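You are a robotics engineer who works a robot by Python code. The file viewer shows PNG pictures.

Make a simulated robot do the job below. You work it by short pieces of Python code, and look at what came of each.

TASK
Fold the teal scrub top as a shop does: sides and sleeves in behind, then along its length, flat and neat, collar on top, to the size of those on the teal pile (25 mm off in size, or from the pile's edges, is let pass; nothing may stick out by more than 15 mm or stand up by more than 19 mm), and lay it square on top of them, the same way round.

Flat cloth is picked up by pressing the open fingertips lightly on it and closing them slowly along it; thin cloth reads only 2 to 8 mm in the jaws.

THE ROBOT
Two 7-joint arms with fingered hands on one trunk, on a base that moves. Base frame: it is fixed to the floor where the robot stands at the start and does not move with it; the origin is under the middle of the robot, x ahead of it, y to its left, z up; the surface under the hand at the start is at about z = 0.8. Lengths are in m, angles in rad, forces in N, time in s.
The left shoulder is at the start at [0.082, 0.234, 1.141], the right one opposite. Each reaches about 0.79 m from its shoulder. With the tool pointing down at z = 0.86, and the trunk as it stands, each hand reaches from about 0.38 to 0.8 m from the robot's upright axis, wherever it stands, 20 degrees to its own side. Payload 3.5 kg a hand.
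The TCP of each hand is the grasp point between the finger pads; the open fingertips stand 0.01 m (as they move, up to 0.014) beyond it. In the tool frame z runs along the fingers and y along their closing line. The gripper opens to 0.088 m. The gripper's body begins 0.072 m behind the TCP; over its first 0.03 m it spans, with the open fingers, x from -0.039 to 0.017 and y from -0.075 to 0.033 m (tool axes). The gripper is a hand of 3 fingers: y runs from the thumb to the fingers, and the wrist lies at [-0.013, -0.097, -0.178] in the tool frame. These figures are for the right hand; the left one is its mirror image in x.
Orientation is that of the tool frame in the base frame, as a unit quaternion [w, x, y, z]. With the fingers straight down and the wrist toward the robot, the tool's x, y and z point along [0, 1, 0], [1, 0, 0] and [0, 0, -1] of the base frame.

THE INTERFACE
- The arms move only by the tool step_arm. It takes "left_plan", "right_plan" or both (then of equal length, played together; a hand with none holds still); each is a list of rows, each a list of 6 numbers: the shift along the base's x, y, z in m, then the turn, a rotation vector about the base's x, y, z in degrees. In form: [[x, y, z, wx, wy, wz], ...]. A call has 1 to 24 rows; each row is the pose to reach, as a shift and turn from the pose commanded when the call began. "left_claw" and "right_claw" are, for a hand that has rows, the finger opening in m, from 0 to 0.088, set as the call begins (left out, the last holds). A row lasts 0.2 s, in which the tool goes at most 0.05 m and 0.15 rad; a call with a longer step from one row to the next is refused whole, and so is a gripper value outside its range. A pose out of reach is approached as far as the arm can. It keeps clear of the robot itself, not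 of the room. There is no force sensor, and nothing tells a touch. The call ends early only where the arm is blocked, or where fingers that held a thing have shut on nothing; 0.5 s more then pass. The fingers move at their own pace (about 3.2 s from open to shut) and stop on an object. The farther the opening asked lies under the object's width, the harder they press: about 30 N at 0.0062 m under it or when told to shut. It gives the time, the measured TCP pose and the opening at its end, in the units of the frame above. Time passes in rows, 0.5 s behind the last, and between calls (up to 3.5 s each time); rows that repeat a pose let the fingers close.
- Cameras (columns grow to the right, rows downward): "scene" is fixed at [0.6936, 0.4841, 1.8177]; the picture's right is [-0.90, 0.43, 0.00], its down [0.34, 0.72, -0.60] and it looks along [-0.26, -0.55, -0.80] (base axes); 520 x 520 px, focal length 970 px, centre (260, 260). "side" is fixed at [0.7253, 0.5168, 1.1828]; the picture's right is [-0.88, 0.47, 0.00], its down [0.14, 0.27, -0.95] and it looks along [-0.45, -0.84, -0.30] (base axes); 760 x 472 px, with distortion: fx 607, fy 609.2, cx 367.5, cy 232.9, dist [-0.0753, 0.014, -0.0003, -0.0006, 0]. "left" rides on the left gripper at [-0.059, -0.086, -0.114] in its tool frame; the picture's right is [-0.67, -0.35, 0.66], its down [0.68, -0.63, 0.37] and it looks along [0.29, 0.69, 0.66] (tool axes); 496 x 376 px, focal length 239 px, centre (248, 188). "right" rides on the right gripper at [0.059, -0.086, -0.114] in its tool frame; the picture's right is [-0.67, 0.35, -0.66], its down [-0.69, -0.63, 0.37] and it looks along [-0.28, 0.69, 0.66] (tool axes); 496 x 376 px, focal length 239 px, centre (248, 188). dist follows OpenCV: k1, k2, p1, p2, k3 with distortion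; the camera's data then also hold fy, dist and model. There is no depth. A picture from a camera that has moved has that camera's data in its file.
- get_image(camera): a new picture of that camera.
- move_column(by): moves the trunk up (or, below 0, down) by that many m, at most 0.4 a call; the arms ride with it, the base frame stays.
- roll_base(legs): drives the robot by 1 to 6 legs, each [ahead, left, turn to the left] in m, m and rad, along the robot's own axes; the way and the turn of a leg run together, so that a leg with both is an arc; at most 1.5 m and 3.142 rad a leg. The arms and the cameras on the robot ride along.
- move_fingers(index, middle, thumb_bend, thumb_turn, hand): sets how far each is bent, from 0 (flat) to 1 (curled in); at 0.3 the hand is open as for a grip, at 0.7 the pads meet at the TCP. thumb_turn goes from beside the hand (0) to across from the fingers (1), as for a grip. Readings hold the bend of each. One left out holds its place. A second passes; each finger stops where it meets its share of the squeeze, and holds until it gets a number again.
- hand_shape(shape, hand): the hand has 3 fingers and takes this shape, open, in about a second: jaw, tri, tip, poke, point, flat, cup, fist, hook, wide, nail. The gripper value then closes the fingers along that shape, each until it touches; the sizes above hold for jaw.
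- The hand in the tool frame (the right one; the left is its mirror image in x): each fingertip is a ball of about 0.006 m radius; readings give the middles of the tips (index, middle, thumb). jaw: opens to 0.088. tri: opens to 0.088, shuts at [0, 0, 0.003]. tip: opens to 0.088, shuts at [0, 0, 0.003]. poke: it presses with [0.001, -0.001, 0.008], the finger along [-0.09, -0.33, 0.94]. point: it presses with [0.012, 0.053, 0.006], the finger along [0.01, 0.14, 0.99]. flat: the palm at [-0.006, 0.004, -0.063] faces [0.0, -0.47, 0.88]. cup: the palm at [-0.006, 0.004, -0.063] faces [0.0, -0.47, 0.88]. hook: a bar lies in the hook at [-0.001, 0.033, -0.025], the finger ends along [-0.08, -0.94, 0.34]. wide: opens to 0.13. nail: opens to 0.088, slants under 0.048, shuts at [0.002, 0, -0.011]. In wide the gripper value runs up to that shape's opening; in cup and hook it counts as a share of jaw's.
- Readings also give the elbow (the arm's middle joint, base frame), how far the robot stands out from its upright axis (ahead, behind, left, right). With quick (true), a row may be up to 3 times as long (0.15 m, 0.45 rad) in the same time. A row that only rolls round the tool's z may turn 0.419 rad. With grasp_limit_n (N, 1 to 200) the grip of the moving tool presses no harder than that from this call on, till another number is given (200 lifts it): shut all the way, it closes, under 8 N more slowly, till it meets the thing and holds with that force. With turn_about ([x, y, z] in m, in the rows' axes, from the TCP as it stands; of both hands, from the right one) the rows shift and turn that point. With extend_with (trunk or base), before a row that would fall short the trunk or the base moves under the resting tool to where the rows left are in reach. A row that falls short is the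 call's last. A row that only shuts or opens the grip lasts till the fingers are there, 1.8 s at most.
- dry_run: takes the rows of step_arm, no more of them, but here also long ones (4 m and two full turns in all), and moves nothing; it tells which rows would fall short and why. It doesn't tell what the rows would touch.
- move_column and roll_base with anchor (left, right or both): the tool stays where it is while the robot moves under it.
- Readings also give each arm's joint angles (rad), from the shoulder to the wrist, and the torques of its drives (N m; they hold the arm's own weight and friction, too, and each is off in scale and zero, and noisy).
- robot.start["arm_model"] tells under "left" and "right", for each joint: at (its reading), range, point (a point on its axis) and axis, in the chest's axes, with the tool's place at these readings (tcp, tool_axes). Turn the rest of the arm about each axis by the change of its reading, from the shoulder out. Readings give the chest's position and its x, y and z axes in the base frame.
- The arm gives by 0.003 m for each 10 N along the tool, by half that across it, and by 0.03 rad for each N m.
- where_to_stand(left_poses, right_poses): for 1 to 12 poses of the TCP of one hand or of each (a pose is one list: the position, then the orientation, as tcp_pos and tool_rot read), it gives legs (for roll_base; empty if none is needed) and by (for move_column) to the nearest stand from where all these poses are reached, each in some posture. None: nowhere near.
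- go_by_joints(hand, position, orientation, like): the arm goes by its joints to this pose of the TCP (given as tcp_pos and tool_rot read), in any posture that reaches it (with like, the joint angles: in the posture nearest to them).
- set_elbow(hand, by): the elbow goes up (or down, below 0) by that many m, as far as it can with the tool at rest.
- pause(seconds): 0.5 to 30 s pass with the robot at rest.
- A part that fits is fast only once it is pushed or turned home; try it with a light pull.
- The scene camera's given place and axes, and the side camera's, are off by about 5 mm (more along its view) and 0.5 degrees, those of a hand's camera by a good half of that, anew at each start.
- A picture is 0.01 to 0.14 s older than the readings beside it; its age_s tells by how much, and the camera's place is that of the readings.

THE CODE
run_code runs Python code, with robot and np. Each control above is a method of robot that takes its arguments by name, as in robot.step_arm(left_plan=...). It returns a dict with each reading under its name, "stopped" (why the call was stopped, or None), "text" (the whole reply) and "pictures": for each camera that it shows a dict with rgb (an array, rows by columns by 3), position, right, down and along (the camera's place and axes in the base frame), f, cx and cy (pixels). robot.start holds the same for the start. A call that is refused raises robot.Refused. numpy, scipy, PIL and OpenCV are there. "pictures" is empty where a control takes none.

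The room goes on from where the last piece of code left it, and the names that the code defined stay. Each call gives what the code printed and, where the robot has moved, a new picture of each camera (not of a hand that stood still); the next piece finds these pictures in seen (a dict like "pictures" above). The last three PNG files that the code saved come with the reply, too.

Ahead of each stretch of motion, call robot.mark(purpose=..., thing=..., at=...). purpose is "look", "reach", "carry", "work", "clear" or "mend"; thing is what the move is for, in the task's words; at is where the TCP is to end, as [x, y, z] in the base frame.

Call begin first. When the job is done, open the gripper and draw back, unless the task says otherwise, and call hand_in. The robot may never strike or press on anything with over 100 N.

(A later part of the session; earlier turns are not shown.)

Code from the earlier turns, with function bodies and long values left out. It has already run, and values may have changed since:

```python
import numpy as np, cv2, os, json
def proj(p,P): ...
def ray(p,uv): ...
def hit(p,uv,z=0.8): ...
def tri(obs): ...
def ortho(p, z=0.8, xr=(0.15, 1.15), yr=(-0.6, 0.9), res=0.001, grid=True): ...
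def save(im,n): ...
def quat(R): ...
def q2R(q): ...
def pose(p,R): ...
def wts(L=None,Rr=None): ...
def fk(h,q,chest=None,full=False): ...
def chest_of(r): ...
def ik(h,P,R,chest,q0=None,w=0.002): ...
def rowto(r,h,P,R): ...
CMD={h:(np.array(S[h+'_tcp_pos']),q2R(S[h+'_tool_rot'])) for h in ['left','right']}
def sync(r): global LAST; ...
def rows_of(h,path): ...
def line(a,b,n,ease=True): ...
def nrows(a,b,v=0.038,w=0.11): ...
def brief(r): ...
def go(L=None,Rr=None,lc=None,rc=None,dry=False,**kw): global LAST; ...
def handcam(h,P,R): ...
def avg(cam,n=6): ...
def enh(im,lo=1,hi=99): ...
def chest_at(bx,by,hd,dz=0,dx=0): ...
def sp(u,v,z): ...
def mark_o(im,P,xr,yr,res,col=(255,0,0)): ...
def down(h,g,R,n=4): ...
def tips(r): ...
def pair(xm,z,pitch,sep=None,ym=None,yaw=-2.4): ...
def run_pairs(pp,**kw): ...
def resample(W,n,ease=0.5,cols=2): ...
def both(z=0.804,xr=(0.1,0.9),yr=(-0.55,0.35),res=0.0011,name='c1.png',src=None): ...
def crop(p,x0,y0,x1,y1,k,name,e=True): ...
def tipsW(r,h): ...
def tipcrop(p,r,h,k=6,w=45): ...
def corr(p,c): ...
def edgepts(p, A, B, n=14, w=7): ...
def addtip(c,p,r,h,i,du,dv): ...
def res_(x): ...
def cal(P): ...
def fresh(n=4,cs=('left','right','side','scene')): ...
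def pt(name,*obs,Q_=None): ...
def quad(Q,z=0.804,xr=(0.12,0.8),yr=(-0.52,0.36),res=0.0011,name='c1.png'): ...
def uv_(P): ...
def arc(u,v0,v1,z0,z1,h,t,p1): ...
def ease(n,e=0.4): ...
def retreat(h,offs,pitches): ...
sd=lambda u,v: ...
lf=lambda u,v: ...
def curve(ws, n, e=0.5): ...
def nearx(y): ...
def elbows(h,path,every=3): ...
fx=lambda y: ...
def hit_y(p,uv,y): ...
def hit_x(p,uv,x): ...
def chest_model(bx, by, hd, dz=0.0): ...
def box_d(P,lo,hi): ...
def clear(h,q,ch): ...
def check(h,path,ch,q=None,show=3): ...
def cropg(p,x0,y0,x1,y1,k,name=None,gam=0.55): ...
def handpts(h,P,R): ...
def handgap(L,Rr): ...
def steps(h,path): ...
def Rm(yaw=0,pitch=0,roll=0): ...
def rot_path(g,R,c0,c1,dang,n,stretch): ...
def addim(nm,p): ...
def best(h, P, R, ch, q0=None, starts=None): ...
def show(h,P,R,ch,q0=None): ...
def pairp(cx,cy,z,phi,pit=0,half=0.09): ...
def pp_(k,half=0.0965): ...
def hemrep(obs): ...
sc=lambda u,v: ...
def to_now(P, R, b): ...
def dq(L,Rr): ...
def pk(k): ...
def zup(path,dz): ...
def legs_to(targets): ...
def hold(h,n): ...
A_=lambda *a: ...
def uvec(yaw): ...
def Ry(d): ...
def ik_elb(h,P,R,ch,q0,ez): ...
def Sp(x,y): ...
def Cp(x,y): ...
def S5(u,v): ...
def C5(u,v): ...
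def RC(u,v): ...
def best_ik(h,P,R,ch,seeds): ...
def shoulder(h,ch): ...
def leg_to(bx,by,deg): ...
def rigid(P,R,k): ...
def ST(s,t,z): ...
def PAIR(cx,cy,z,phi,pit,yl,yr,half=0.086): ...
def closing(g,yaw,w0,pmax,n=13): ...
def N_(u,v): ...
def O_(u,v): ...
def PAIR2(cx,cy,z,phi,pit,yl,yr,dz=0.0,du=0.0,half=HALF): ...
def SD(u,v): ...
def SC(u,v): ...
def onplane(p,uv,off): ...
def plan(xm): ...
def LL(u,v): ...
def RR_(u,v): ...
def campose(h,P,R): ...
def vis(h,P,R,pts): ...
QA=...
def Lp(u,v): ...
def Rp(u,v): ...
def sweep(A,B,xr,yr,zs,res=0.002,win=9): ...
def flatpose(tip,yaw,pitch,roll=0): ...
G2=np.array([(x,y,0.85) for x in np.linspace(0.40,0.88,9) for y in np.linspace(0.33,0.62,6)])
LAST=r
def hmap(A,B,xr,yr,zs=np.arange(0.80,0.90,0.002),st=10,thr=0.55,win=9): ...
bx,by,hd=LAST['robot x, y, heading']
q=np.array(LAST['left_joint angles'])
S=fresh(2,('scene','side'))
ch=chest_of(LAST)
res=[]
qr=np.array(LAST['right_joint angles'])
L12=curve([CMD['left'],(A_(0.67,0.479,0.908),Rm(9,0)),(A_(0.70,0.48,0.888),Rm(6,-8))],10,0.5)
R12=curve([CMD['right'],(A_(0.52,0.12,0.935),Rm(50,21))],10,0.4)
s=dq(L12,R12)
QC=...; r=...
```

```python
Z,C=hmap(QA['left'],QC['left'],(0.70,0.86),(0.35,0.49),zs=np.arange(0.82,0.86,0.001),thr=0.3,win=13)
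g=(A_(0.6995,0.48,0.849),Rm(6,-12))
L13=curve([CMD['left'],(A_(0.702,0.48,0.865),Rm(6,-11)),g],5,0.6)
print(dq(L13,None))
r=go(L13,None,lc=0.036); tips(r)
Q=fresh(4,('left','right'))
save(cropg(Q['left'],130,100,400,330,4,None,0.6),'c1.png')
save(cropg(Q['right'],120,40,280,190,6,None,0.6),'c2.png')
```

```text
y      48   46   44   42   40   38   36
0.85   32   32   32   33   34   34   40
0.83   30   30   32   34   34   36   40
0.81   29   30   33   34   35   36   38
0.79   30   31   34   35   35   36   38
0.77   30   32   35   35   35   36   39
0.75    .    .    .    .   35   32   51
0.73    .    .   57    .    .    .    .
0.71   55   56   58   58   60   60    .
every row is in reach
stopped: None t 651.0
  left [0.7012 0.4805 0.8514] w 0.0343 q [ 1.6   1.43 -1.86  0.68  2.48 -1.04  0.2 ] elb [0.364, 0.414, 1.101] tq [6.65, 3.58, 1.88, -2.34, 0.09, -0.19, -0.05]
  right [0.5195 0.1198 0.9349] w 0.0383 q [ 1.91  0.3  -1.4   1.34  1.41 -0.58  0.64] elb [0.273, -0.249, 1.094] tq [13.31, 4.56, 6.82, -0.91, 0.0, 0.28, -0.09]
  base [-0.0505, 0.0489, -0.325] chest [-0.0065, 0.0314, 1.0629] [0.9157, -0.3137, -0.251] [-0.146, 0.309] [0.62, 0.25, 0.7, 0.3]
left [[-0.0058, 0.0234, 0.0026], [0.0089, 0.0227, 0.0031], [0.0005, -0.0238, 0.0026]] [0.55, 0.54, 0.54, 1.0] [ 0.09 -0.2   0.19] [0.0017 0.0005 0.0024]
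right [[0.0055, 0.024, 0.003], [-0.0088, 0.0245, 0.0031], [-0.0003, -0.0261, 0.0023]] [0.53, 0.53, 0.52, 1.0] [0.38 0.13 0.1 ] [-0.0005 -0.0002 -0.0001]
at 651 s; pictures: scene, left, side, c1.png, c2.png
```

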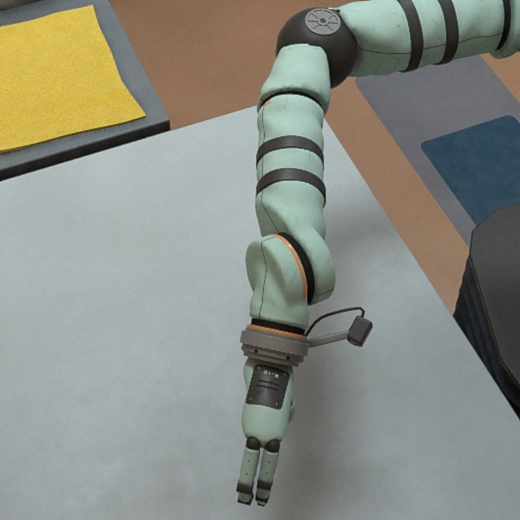

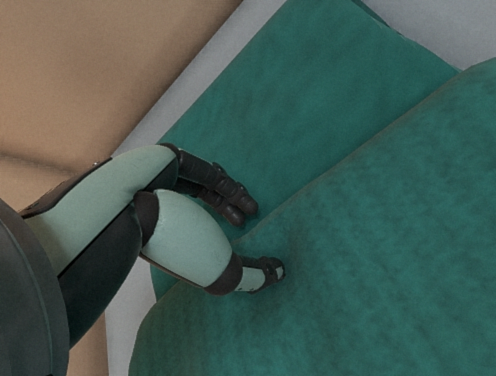

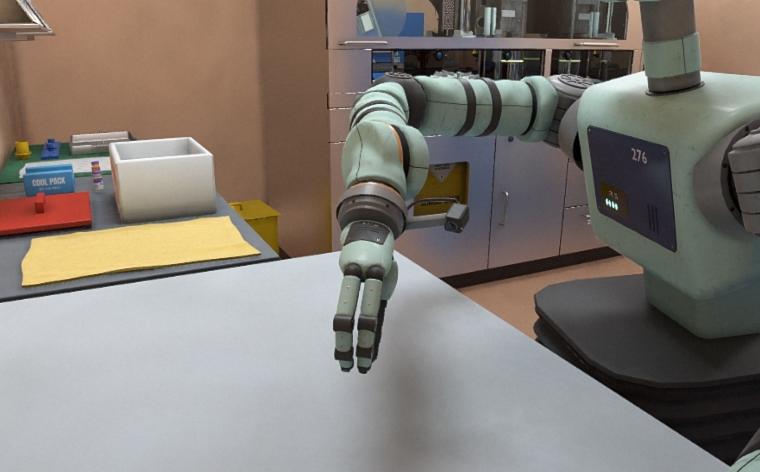

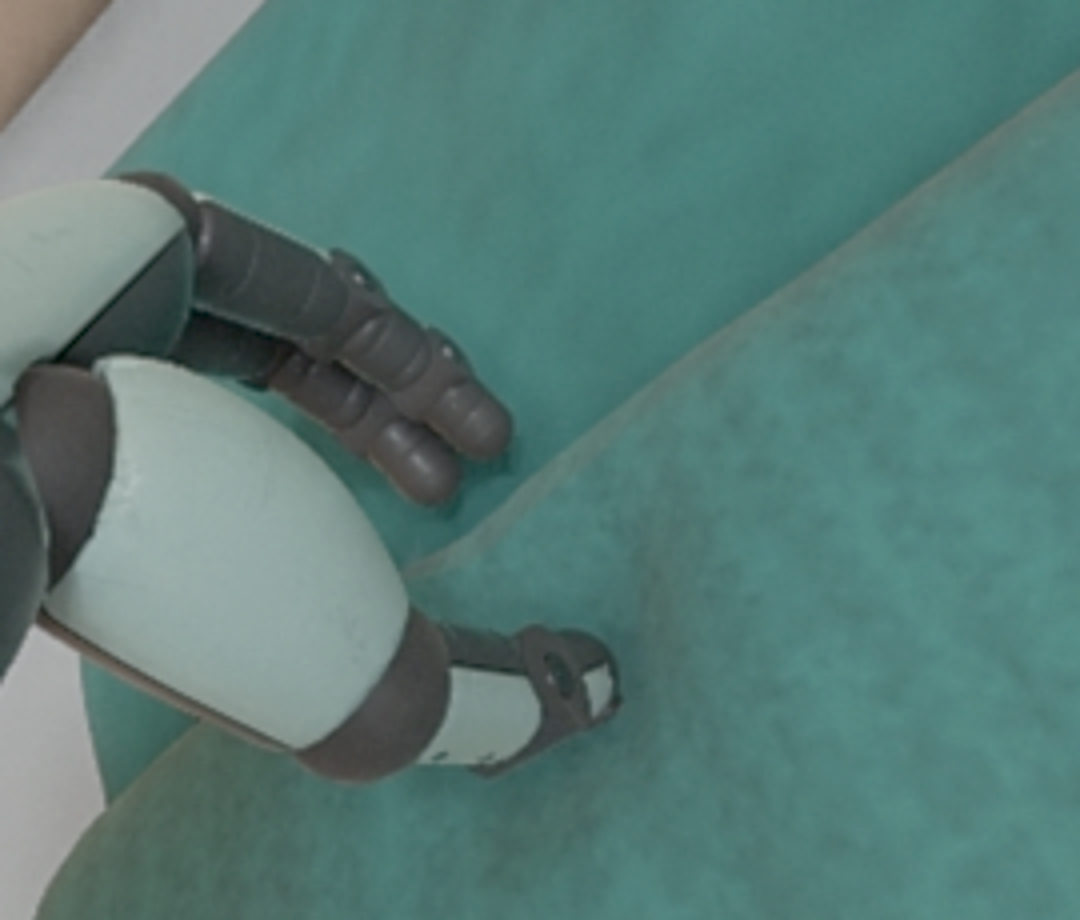

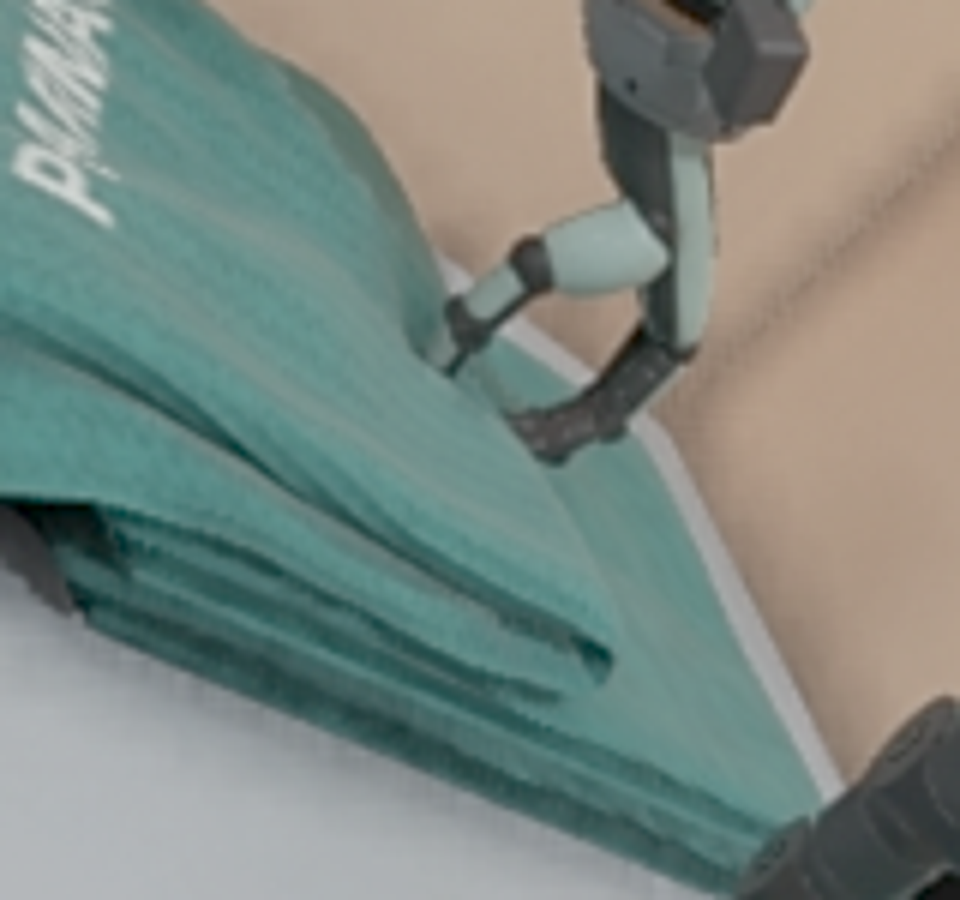

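```python
xs=[0.6985,0.696,0.6935,0.691,0.689,0.6875,0.687,0.687,0.687]
ps=[-12.5,-13.5,-15,-16,-17,-17,-17,-17,-17]
zs=[0.8495,0.8495,0.8495,0.8495,0.8495,0.8497,0.850,0.8505,0.851]
L14=[(A_(x,0.48+(x-0.6995)*0.1,z),Rm(6,p)) for x,p,z in zip(xs,ps,zs)]
ch=chest_of(LAST); check('left',L14,ch,show=0); s=dq(L14,None); print(s)
if s.startswith('every'):
    r=go(L14,None,lc=0.0); tips(r)
    Q=fresh(4,('left','right'))
    save(cropg(Q['left'],130,100,400,330,4,None,0.6),'c1.png')
    save(cropg(Q['right'],120,40,280,190,6,None,0.6),'c2.png')
```

```text
left worst clear (cab,tab,wall,body) [0.12 0.11 0.23 0.15] maxerr 0.0
every row is in reach
stopped: None t 653.5
  left [0.6888 0.4796 0.8517] w 0.0 q [ 1.56  1.4  -1.76  0.61  2.49 -1.21  0.24] elb [0.369, 0.41, 1.094] tq [8.21, 4.55, 2.07, -2.8, 0.05, -0.08, -0.04]
  right [0.5199 0.1199 0.935 ] w 0.0383 q [ 1.92  0.3  -1.4   1.35  1.41 -0.58  0.65] elb [0.273, -0.25, 1.094] tq [13.25, 4.34, 6.99, -0.74, -0.05, 0.29, -0.03]
  base [-0.0505, 0.0489, -0.325] chest [-0.0057, 0.0314, 1.0623] [0.9154, -0.3136, -0.2523] [-0.146, 0.309] [0.62, 0.25, 0.7, 0.3]
left [[-0.0053, 0.004, 0.0047], [0.0108, 0.0044, 0.0037], [-0.0004, -0.0081, 0.0042]] [0.69, 0.7, 0.7, 1.0] [-0.08  0.11  0.08] [0.0018 0.0009 0.0007]
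right [[0.0055, 0.024, 0.003], [-0.0088, 0.0245, 0.0031], [-0.0003, -0.0261, 0.0023]] [0.53, 0.53, 0.52, 1.0] [0.38 0.13 0.1 ] [-0.0001 -0.0001  0.    ]
at 654 s; pictures: scene, left, side, c1.png, c2.png
```

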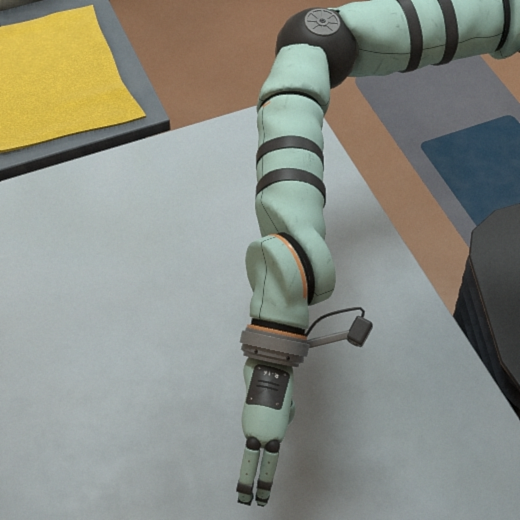

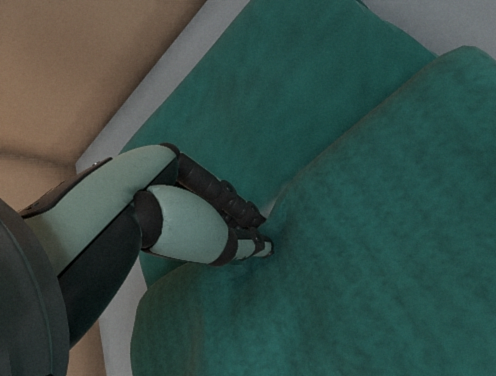

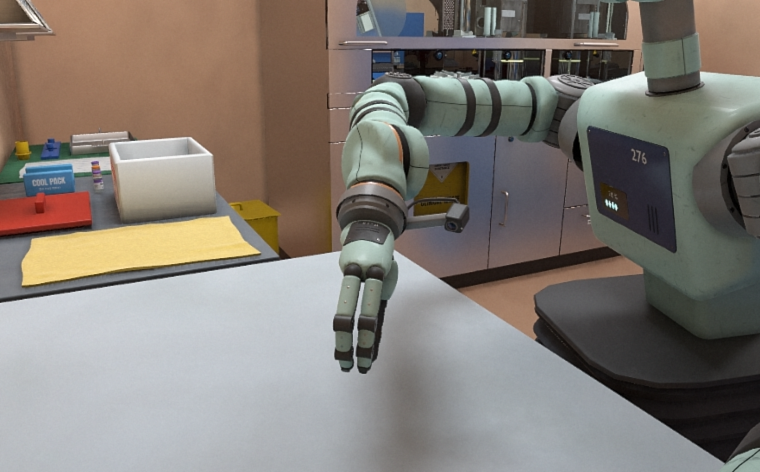

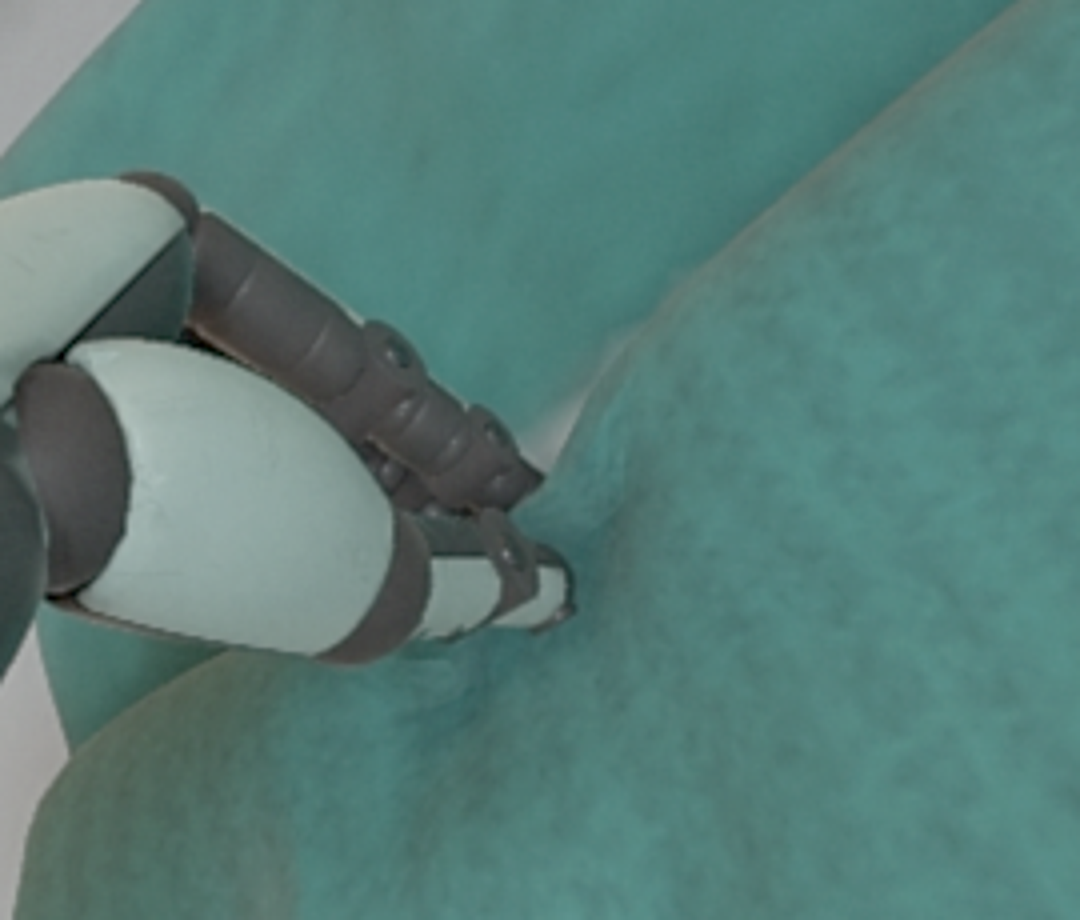

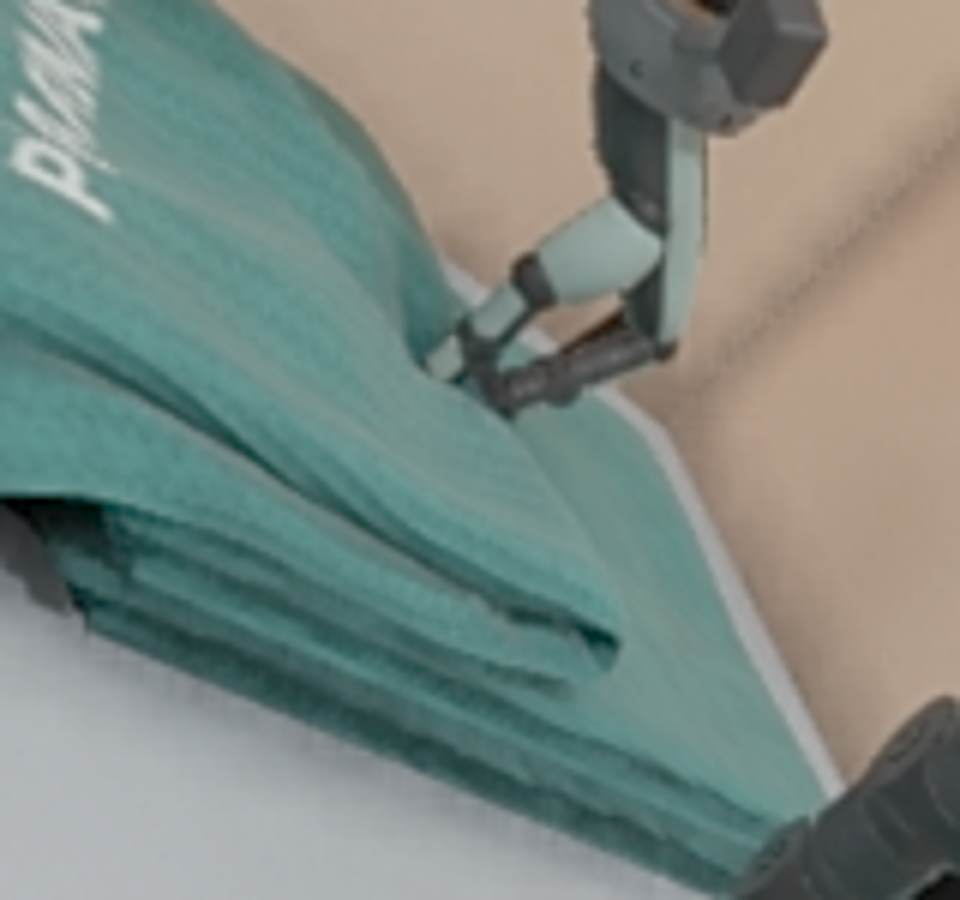

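```python
robot.mark(purpose="carry",thing="teal scrub top",at=[0.835,0.472,0.862])
L15=curve([CMD['left'],(A_(0.692,0.479,0.860),Rm(6,-15)),(A_(0.712,0.478,0.867),Rm(6,-9))],5,0.5)
check('left',L15,ch,show=0); s=dq(L15,None); print(s)
if s.startswith('every'):
    r=go(L15,None); tips(r)
    Q=fresh(4,('left','right'))
    save(cropg(Q['left'],130,100,400,330,4,None,0.6),'c1.png')
    save(cropg(Q['right'],0,0,330,230,3,None,0.6),'c2.png')
```

```text
left worst clear (cab,tab,wall,body) [0.12 0.12 0.23 0.15] maxerr 0.0
every row is in reach
stopped: None t 655.8
  left [0.7125 0.4779 0.8674] w 0.0 q [ 1.59  1.44 -1.76  0.69  2.39 -1.04  0.23] elb [0.363, 0.416, 1.103] tq [9.77, 4.07, 3.49, -3.2, 0.29, 0.22, -0.03]
  right [0.5199 0.1202 0.9349] w 0.0383 q [ 1.92  0.3  -1.4   1.35  1.41 -0.58  0.65] elb [0.273, -0.25, 1.094] tq [13.4, 5.25, 6.94, -0.58, -0.11, 0.29, -0.04]
  base [-0.0505, 0.0489, -0.325] chest [-0.0055, 0.0319, 1.0623] [0.9154, -0.3138, -0.2523] [-0.146, 0.309] [0.63, 0.25, 0.7, 0.3]
left [[-0.0053, 0.004, 0.0047], [0.0078, 0.0057, 0.0039], [-0.0004, -0.0081, 0.0042]] [0.69, 0.7, 0.7, 1.0] [0.05 0.35 0.1 ] [ 0.0005 -0.0001  0.0004]
right [[0.0055, 0.024, 0.003], [-0.0088, 0.0245, 0.0031], [-0.0003, -0.0261, 0.0023]] [0.53, 0.53, 0.52, 1.0] [0.38 0.13 0.1 ] [-0.0001  0.0002 -0.0001]
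at 660 s; pictures: scene, left, side, c1.png, c2.png
```

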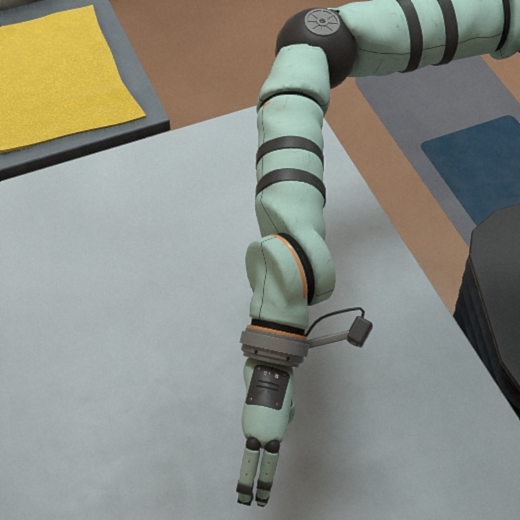

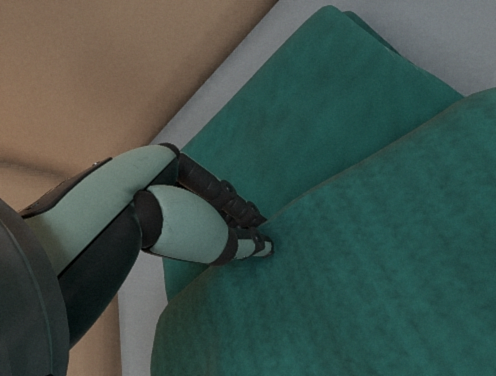

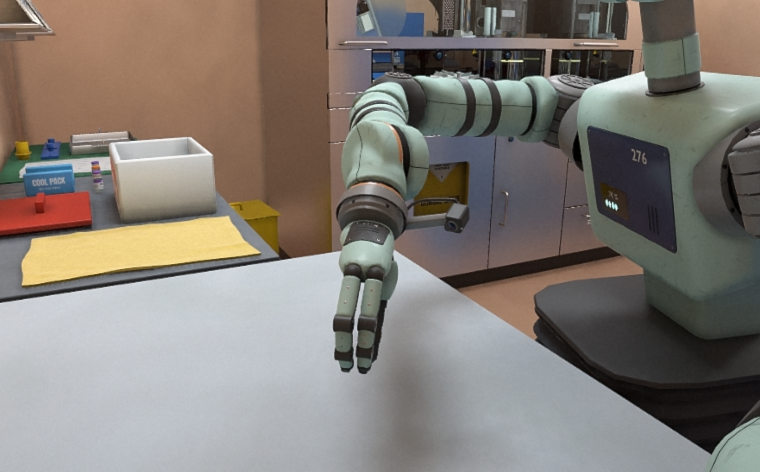

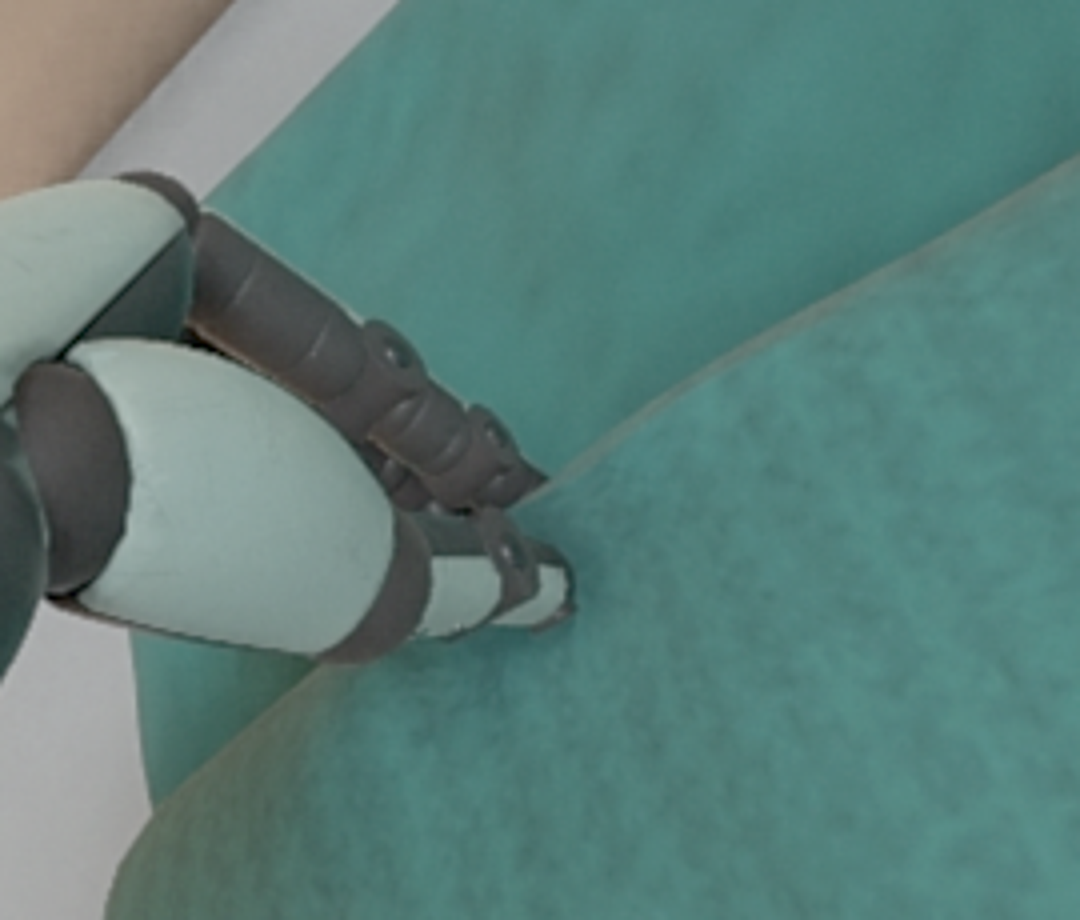

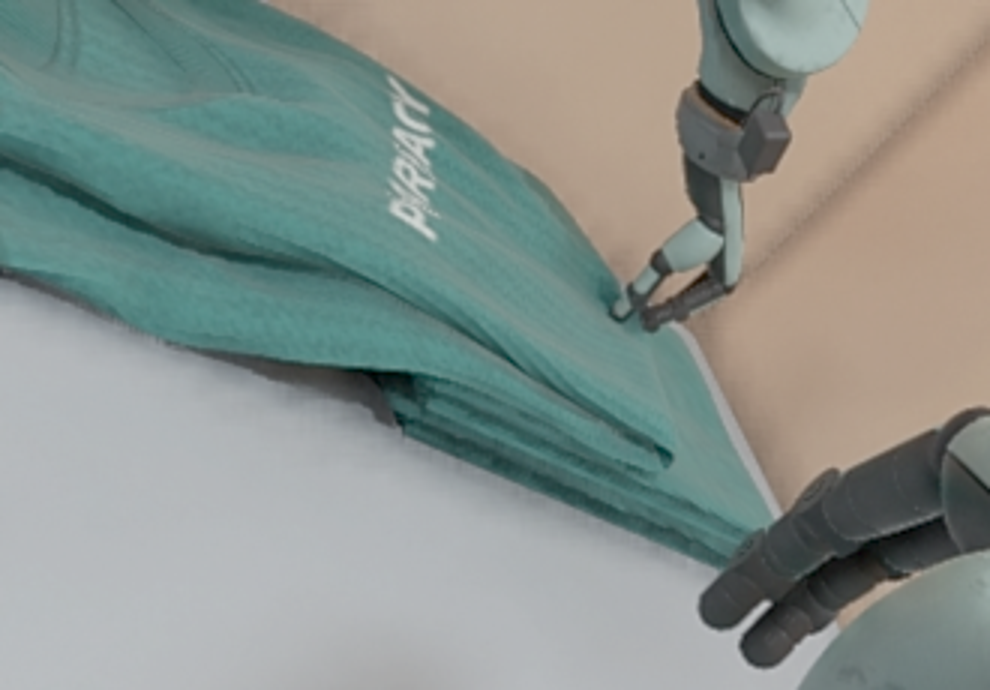

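```python
L16=curve([CMD['left'],(A_(0.74,0.4765,0.868),Rm(6.5,-1)),(A_(0.765,0.475,0.868),Rm(7,7))],7,0.4)
q=check('left',L16,ch,show=0); s=dq(L16,None); print(s)
Lx=curve([L16[-1],(A_(0.80,0.473,0.868),Rm(9,19)),(A_(0.838,0.471,0.866),Rm(12,33))],10,0.4)
check('left',Lx,ch,q,show=1)
if s.startswith('every'):
    r=go(L16,None); tips(r)
    Q=fresh(4,('left','right'))
    save(cropg(Q['left'],0,0,496,376,2,None,0.6),'c1.png')
    save(cropg(Q['right'],0,0,330,230,3,None,0.6),'c2.png')
    save(np.hstack([ortho(Q['left'],0.855,(0.35,0.9),(0.3,0.68),0.0007),ortho(Q['right'],0.85,(0.35,0.9),(0.3,0.68),0.0007)]),'c3.png')
```

```text
left worst clear (cab,tab,wall,body) [0.11 0.11 0.23 0.15] maxerr 0.0
every row is in reach
   left [0.77 0.47 0.87] err 0.0 0.0 elb [0.37 0.41 1.09] clr [0.11 0.11 0.24 0.15] q [ 1.5  1.4 -1.7  0.7  2.3 -0.6  0.1]
   left [0.78 0.47 0.87] err 0.0 0.0 elb [0.37 0.41 1.08] clr [0.11 0.1  0.25 0.15] q [ 1.5  1.4 -1.8  0.7  2.2 -0.5  0.1]
   left [0.79 0.47 0.87] err 0.0 0.0 elb [0.37 0.41 1.08] clr [0.11 0.1  0.25 0.15] q [ 1.5  1.4 -1.8  0.7  2.2 -0.5  0.2]
   left [0.79 0.47 0.87] err 0.0 0.0 elb [0.38 0.4  1.08] clr [0.11 0.09 0.25 0.15] q [ 1.5  1.3 -1.8  0.7  2.2 -0.4  0.2]
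   left [0.8  0.47 0.87] err 0.0 0.0 elb [0.38 0.4  1.07] clr [0.11 0.09 0.25 0.15] q [ 1.5  1.3 -1.8  0.6  2.2 -0.3  0.2]
   left [0.81 0.47 0.87] err 0.0 0.0 elb [0.38 0.4  1.07] clr [0.11 0.08 0.25 0.15] q [ 1.5  1.3 -1.8  0.6  2.1 -0.2  0.2]
   left [0.82 0.47 0.87] err 0.0 0.0 elb [0.39 0.39 1.06] clr [0.11 0.07 0.26 0.15] q [ 1.5  1.3 -1.9  0.6  2.1 -0.2  0.2]
   left [0.83 0.47 0.87] err 0.0 0.0 elb [0.39 0.38 1.06] clr [0.11 0.07 0.26 0.14] q [ 1.5  1.2 -1.9  0.5  2.1 -0.1  0.3]
   left [0.83 0.47 0.87] err 0.0 0.0 elb [0.39 0.37 1.05] clr [0.11 0.06 0.26 0.14] q [ 1.5  1.2 -2.   0.5  2.1 -0.   0.3]
   left [0.84 0.47 0.87] err 0.0 0.0 elb [0.4  0.37 1.04] clr [0.11 0.06 0.26 0.14] q [ 1.5  1.2 -2.   0.5  2.1  0.   0.3]
left worst clear (cab,tab,wall,body) [0.11 0.06 0.24 0.14] maxerr 0.0
stopped: None t 666.4
  left [0.7657 0.4748 0.8678] w 0.0 q [ 1.53  1.41 -1.72  0.7   2.26 -0.66  0.16] elb [0.367, 0.413, 1.09] tq [10.7, 5.31, 3.3, -2.82, 0.15, 0.39, 0.06]
  right [0.52   0.1202 0.9348] w 0.0383 q [ 1.92  0.3  -1.4   1.35  1.4  -0.58  0.65] elb [0.273, -0.25, 1.094] tq [13.37, 5.13, 6.98, -0.51, -0.09, 0.3, 0.0]
  base [-0.0505, 0.0489, -0.325] chest [-0.0054, 0.0319, 1.0623] [0.9154, -0.3137, -0.2524] [-0.146, 0.309] [0.66, 0.25, 0.7, 0.3]
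left [[-0.0053, 0.004, 0.0047], [0.0081, 0.0049, 0.0041], [-0.0004, -0.0081, 0.0042]] [0.68, 0.7, 0.7, 1.0] [-0.11  0.17 -0.1 ] [ 0.0007 -0.0002 -0.0002]
right [[0.0055, 0.024, 0.003], [-0.0088, 0.0245, 0.0031], [-0.0003, -0.0261, 0.0023]] [0.53, 0.53, 0.52, 1.0] [0.38 0.13 0.1 ] [ 0.      0.0002 -0.0002]
at 667 s; pictures: scene, left, side, c1.png, c2.png, c3.png
```

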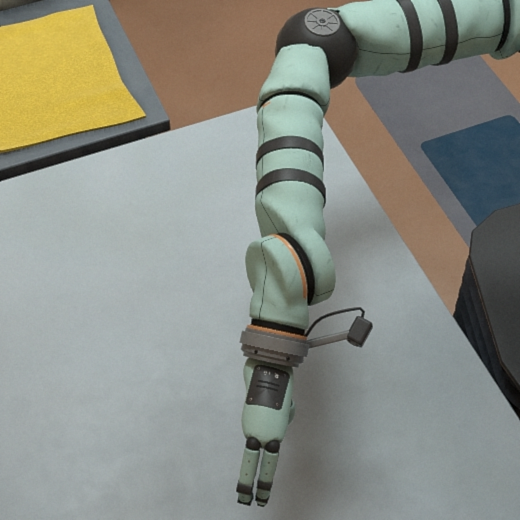

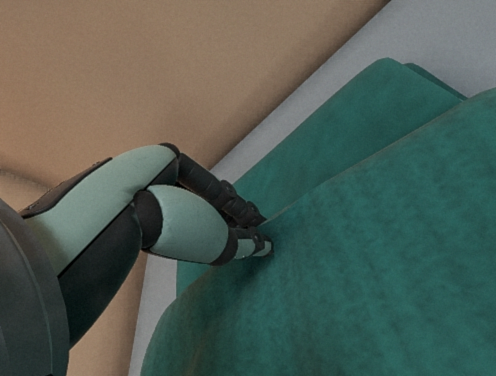

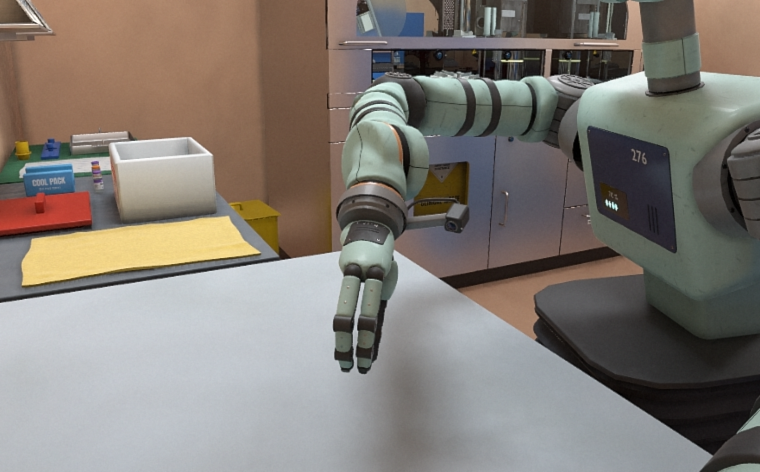

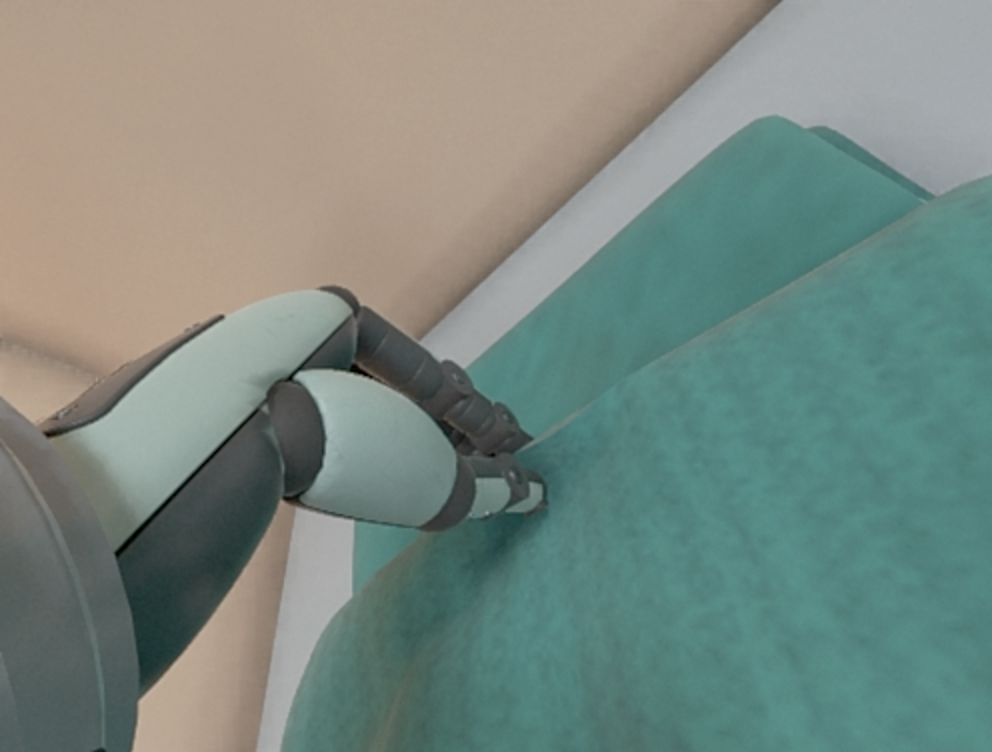

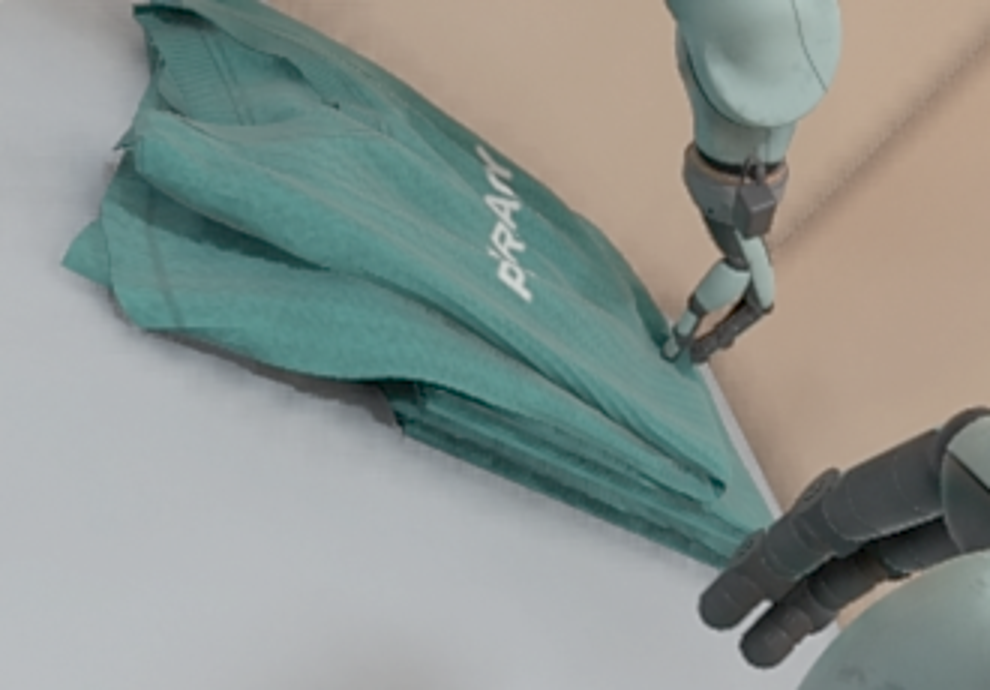

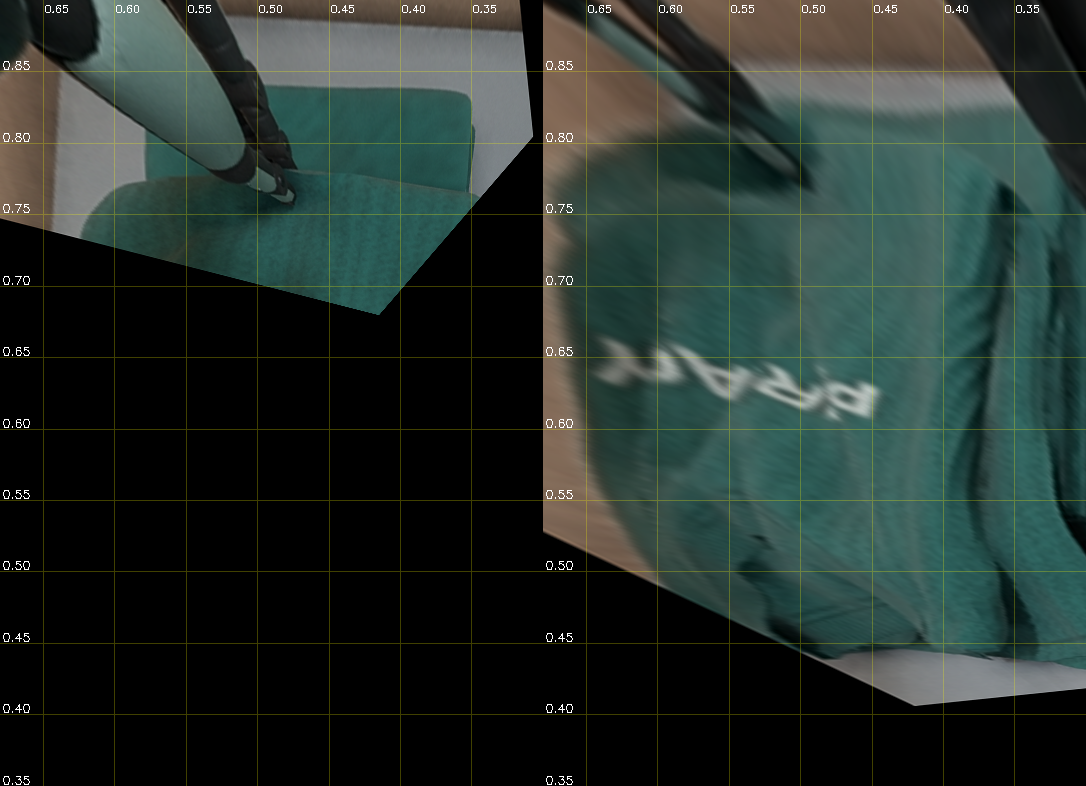

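```python
for n,uv,z in (('hem2',(63,262),0.803),('hem1',(143,328),0.803),('shR',(137,170),0.83),('colL',(133,8),0.84),('colR',(137,120),0.835),('foldR',(725,487),0.855),('pile nearR',(402,432),0.80)):
    print(n,np.round(hit(Q['right'],(uv[0]/3-0.5,uv[1]/3-0.5),z),3))
for x,z,yw,p in ((0.84,0.866,12,33),(0.845,0.868,14,35),(0.848,0.872,15,35),(0.85,0.872,16,38),(0.853,0.876,16,38)):
    Lx=curve([CMD['left'],(A_(0.80,0.473,0.868),Rm(9.5,19)),(A_(x,0.470,z),Rm(yw,p))],10,0.4)
    print(x,z,yw,p,dq(Lx,None), np.round(campose('left',*Lx[-1])['position'],3))
```

```text
hem2 [0.44  0.363 0.803]
hem1 [0.463 0.344 0.803]
shR [0.45  0.398 0.83 ]
colL [0.441 0.508 0.84 ]
colR [0.447 0.425 0.835]
foldR [0.758 0.347 0.855]
pile nearR [0.564 0.347 0.8  ]
0.84 0.866 12 33 every row is in reach [0.721 0.384 0.915]
0.845 0.868 14 35 every row is in reach [0.727 0.38  0.912]
0.848 0.872 15 35 every row is in reach [0.732 0.378 0.916]
0.85 0.872 16 38 every row is in reach [0.734 0.375 0.909]
0.853 0.876 16 38 every row is in reach [0.737 0.375 0.913]
at 667 s; pictures: scene, side
```

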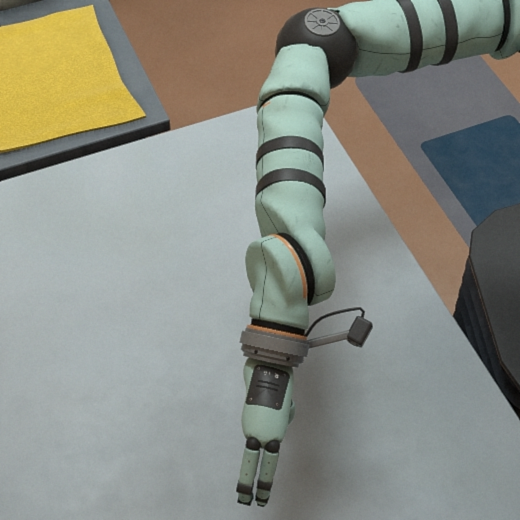

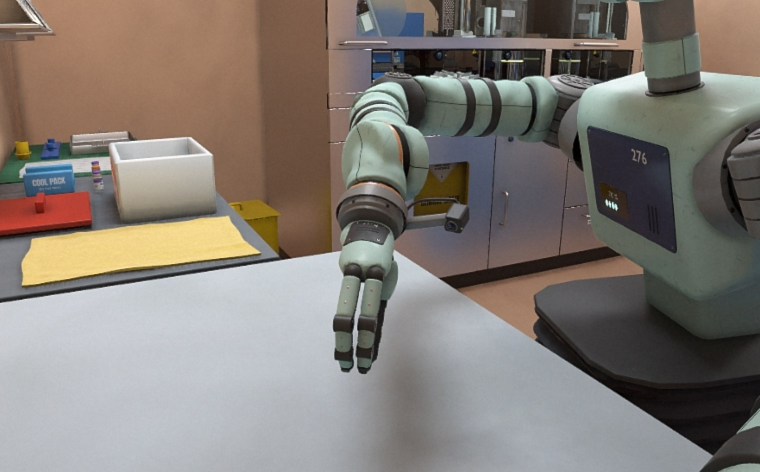

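```python
L17=curve([CMD['left'],(A_(0.80,0.472,0.868),Rm(9.5,19)),(A_(0.85,0.468,0.870),Rm(15,37))],11,0.4)
s=dq(L17,None); print(s)
if s.startswith('every'):
    r=go(L17,None); tips(r)
    Q=fresh(4,('left','right'))
    save(cropg(Q['left'],0,0,496,376,2,None,0.6),'c1.png')
    save(cropg(Q['right'],30,0,290,210,4,None,0.6),'c2.png')
    save(np.hstack([ortho(Q['left'],0.855,(0.4,0.95),(0.3,0.68),0.0007),ortho(Q['right'],0.85,(0.4,0.95),(0.3,0.68),0.0007)]),'c3.png')
```

```text
every row is in reach
stopped: None t 670.1
  left [0.8525 0.4687 0.8694] w 0.0 q [ 1.55  1.05 -2.56  0.38  2.44  0.13  0.44] elb [0.406, 0.341, 1.036] tq [11.9, 4.64, 0.6, -6.05, 0.21, 0.34, 0.06]
  right [0.5198 0.1201 0.9352] w 0.0383 q [ 1.92  0.3  -1.4   1.35  1.4  -0.58  0.65] elb [0.273, -0.25, 1.094] tq [12.98, 4.39, 6.8, -0.91, -0.01, 0.34, -0.08]
  base [-0.0505, 0.0489, -0.325] chest [-0.0052, 0.0315, 1.0617] [0.9151, -0.3136, -0.2533] [-0.146, 0.309] [0.74, 0.25, 0.72, 0.3]
left [[-0.0053, 0.004, 0.0047], [0.0098, 0.0047, 0.005], [0.0015, -0.0068, 0.0035]] [0.68, 0.69, 0.7, 1.0] [0.07 0.09 0.11] [ 0.0025  0.0007 -0.0006]
right [[0.0055, 0.024, 0.003], [-0.0088, 0.0245, 0.0031], [-0.0003, -0.0261, 0.0023]] [0.53, 0.53, 0.52, 1.0] [0.38 0.13 0.1 ] [-0.0002  0.0001  0.0002]
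at 671 s; pictures: scene, left, side, c1.png, c2.png, c3.png
```

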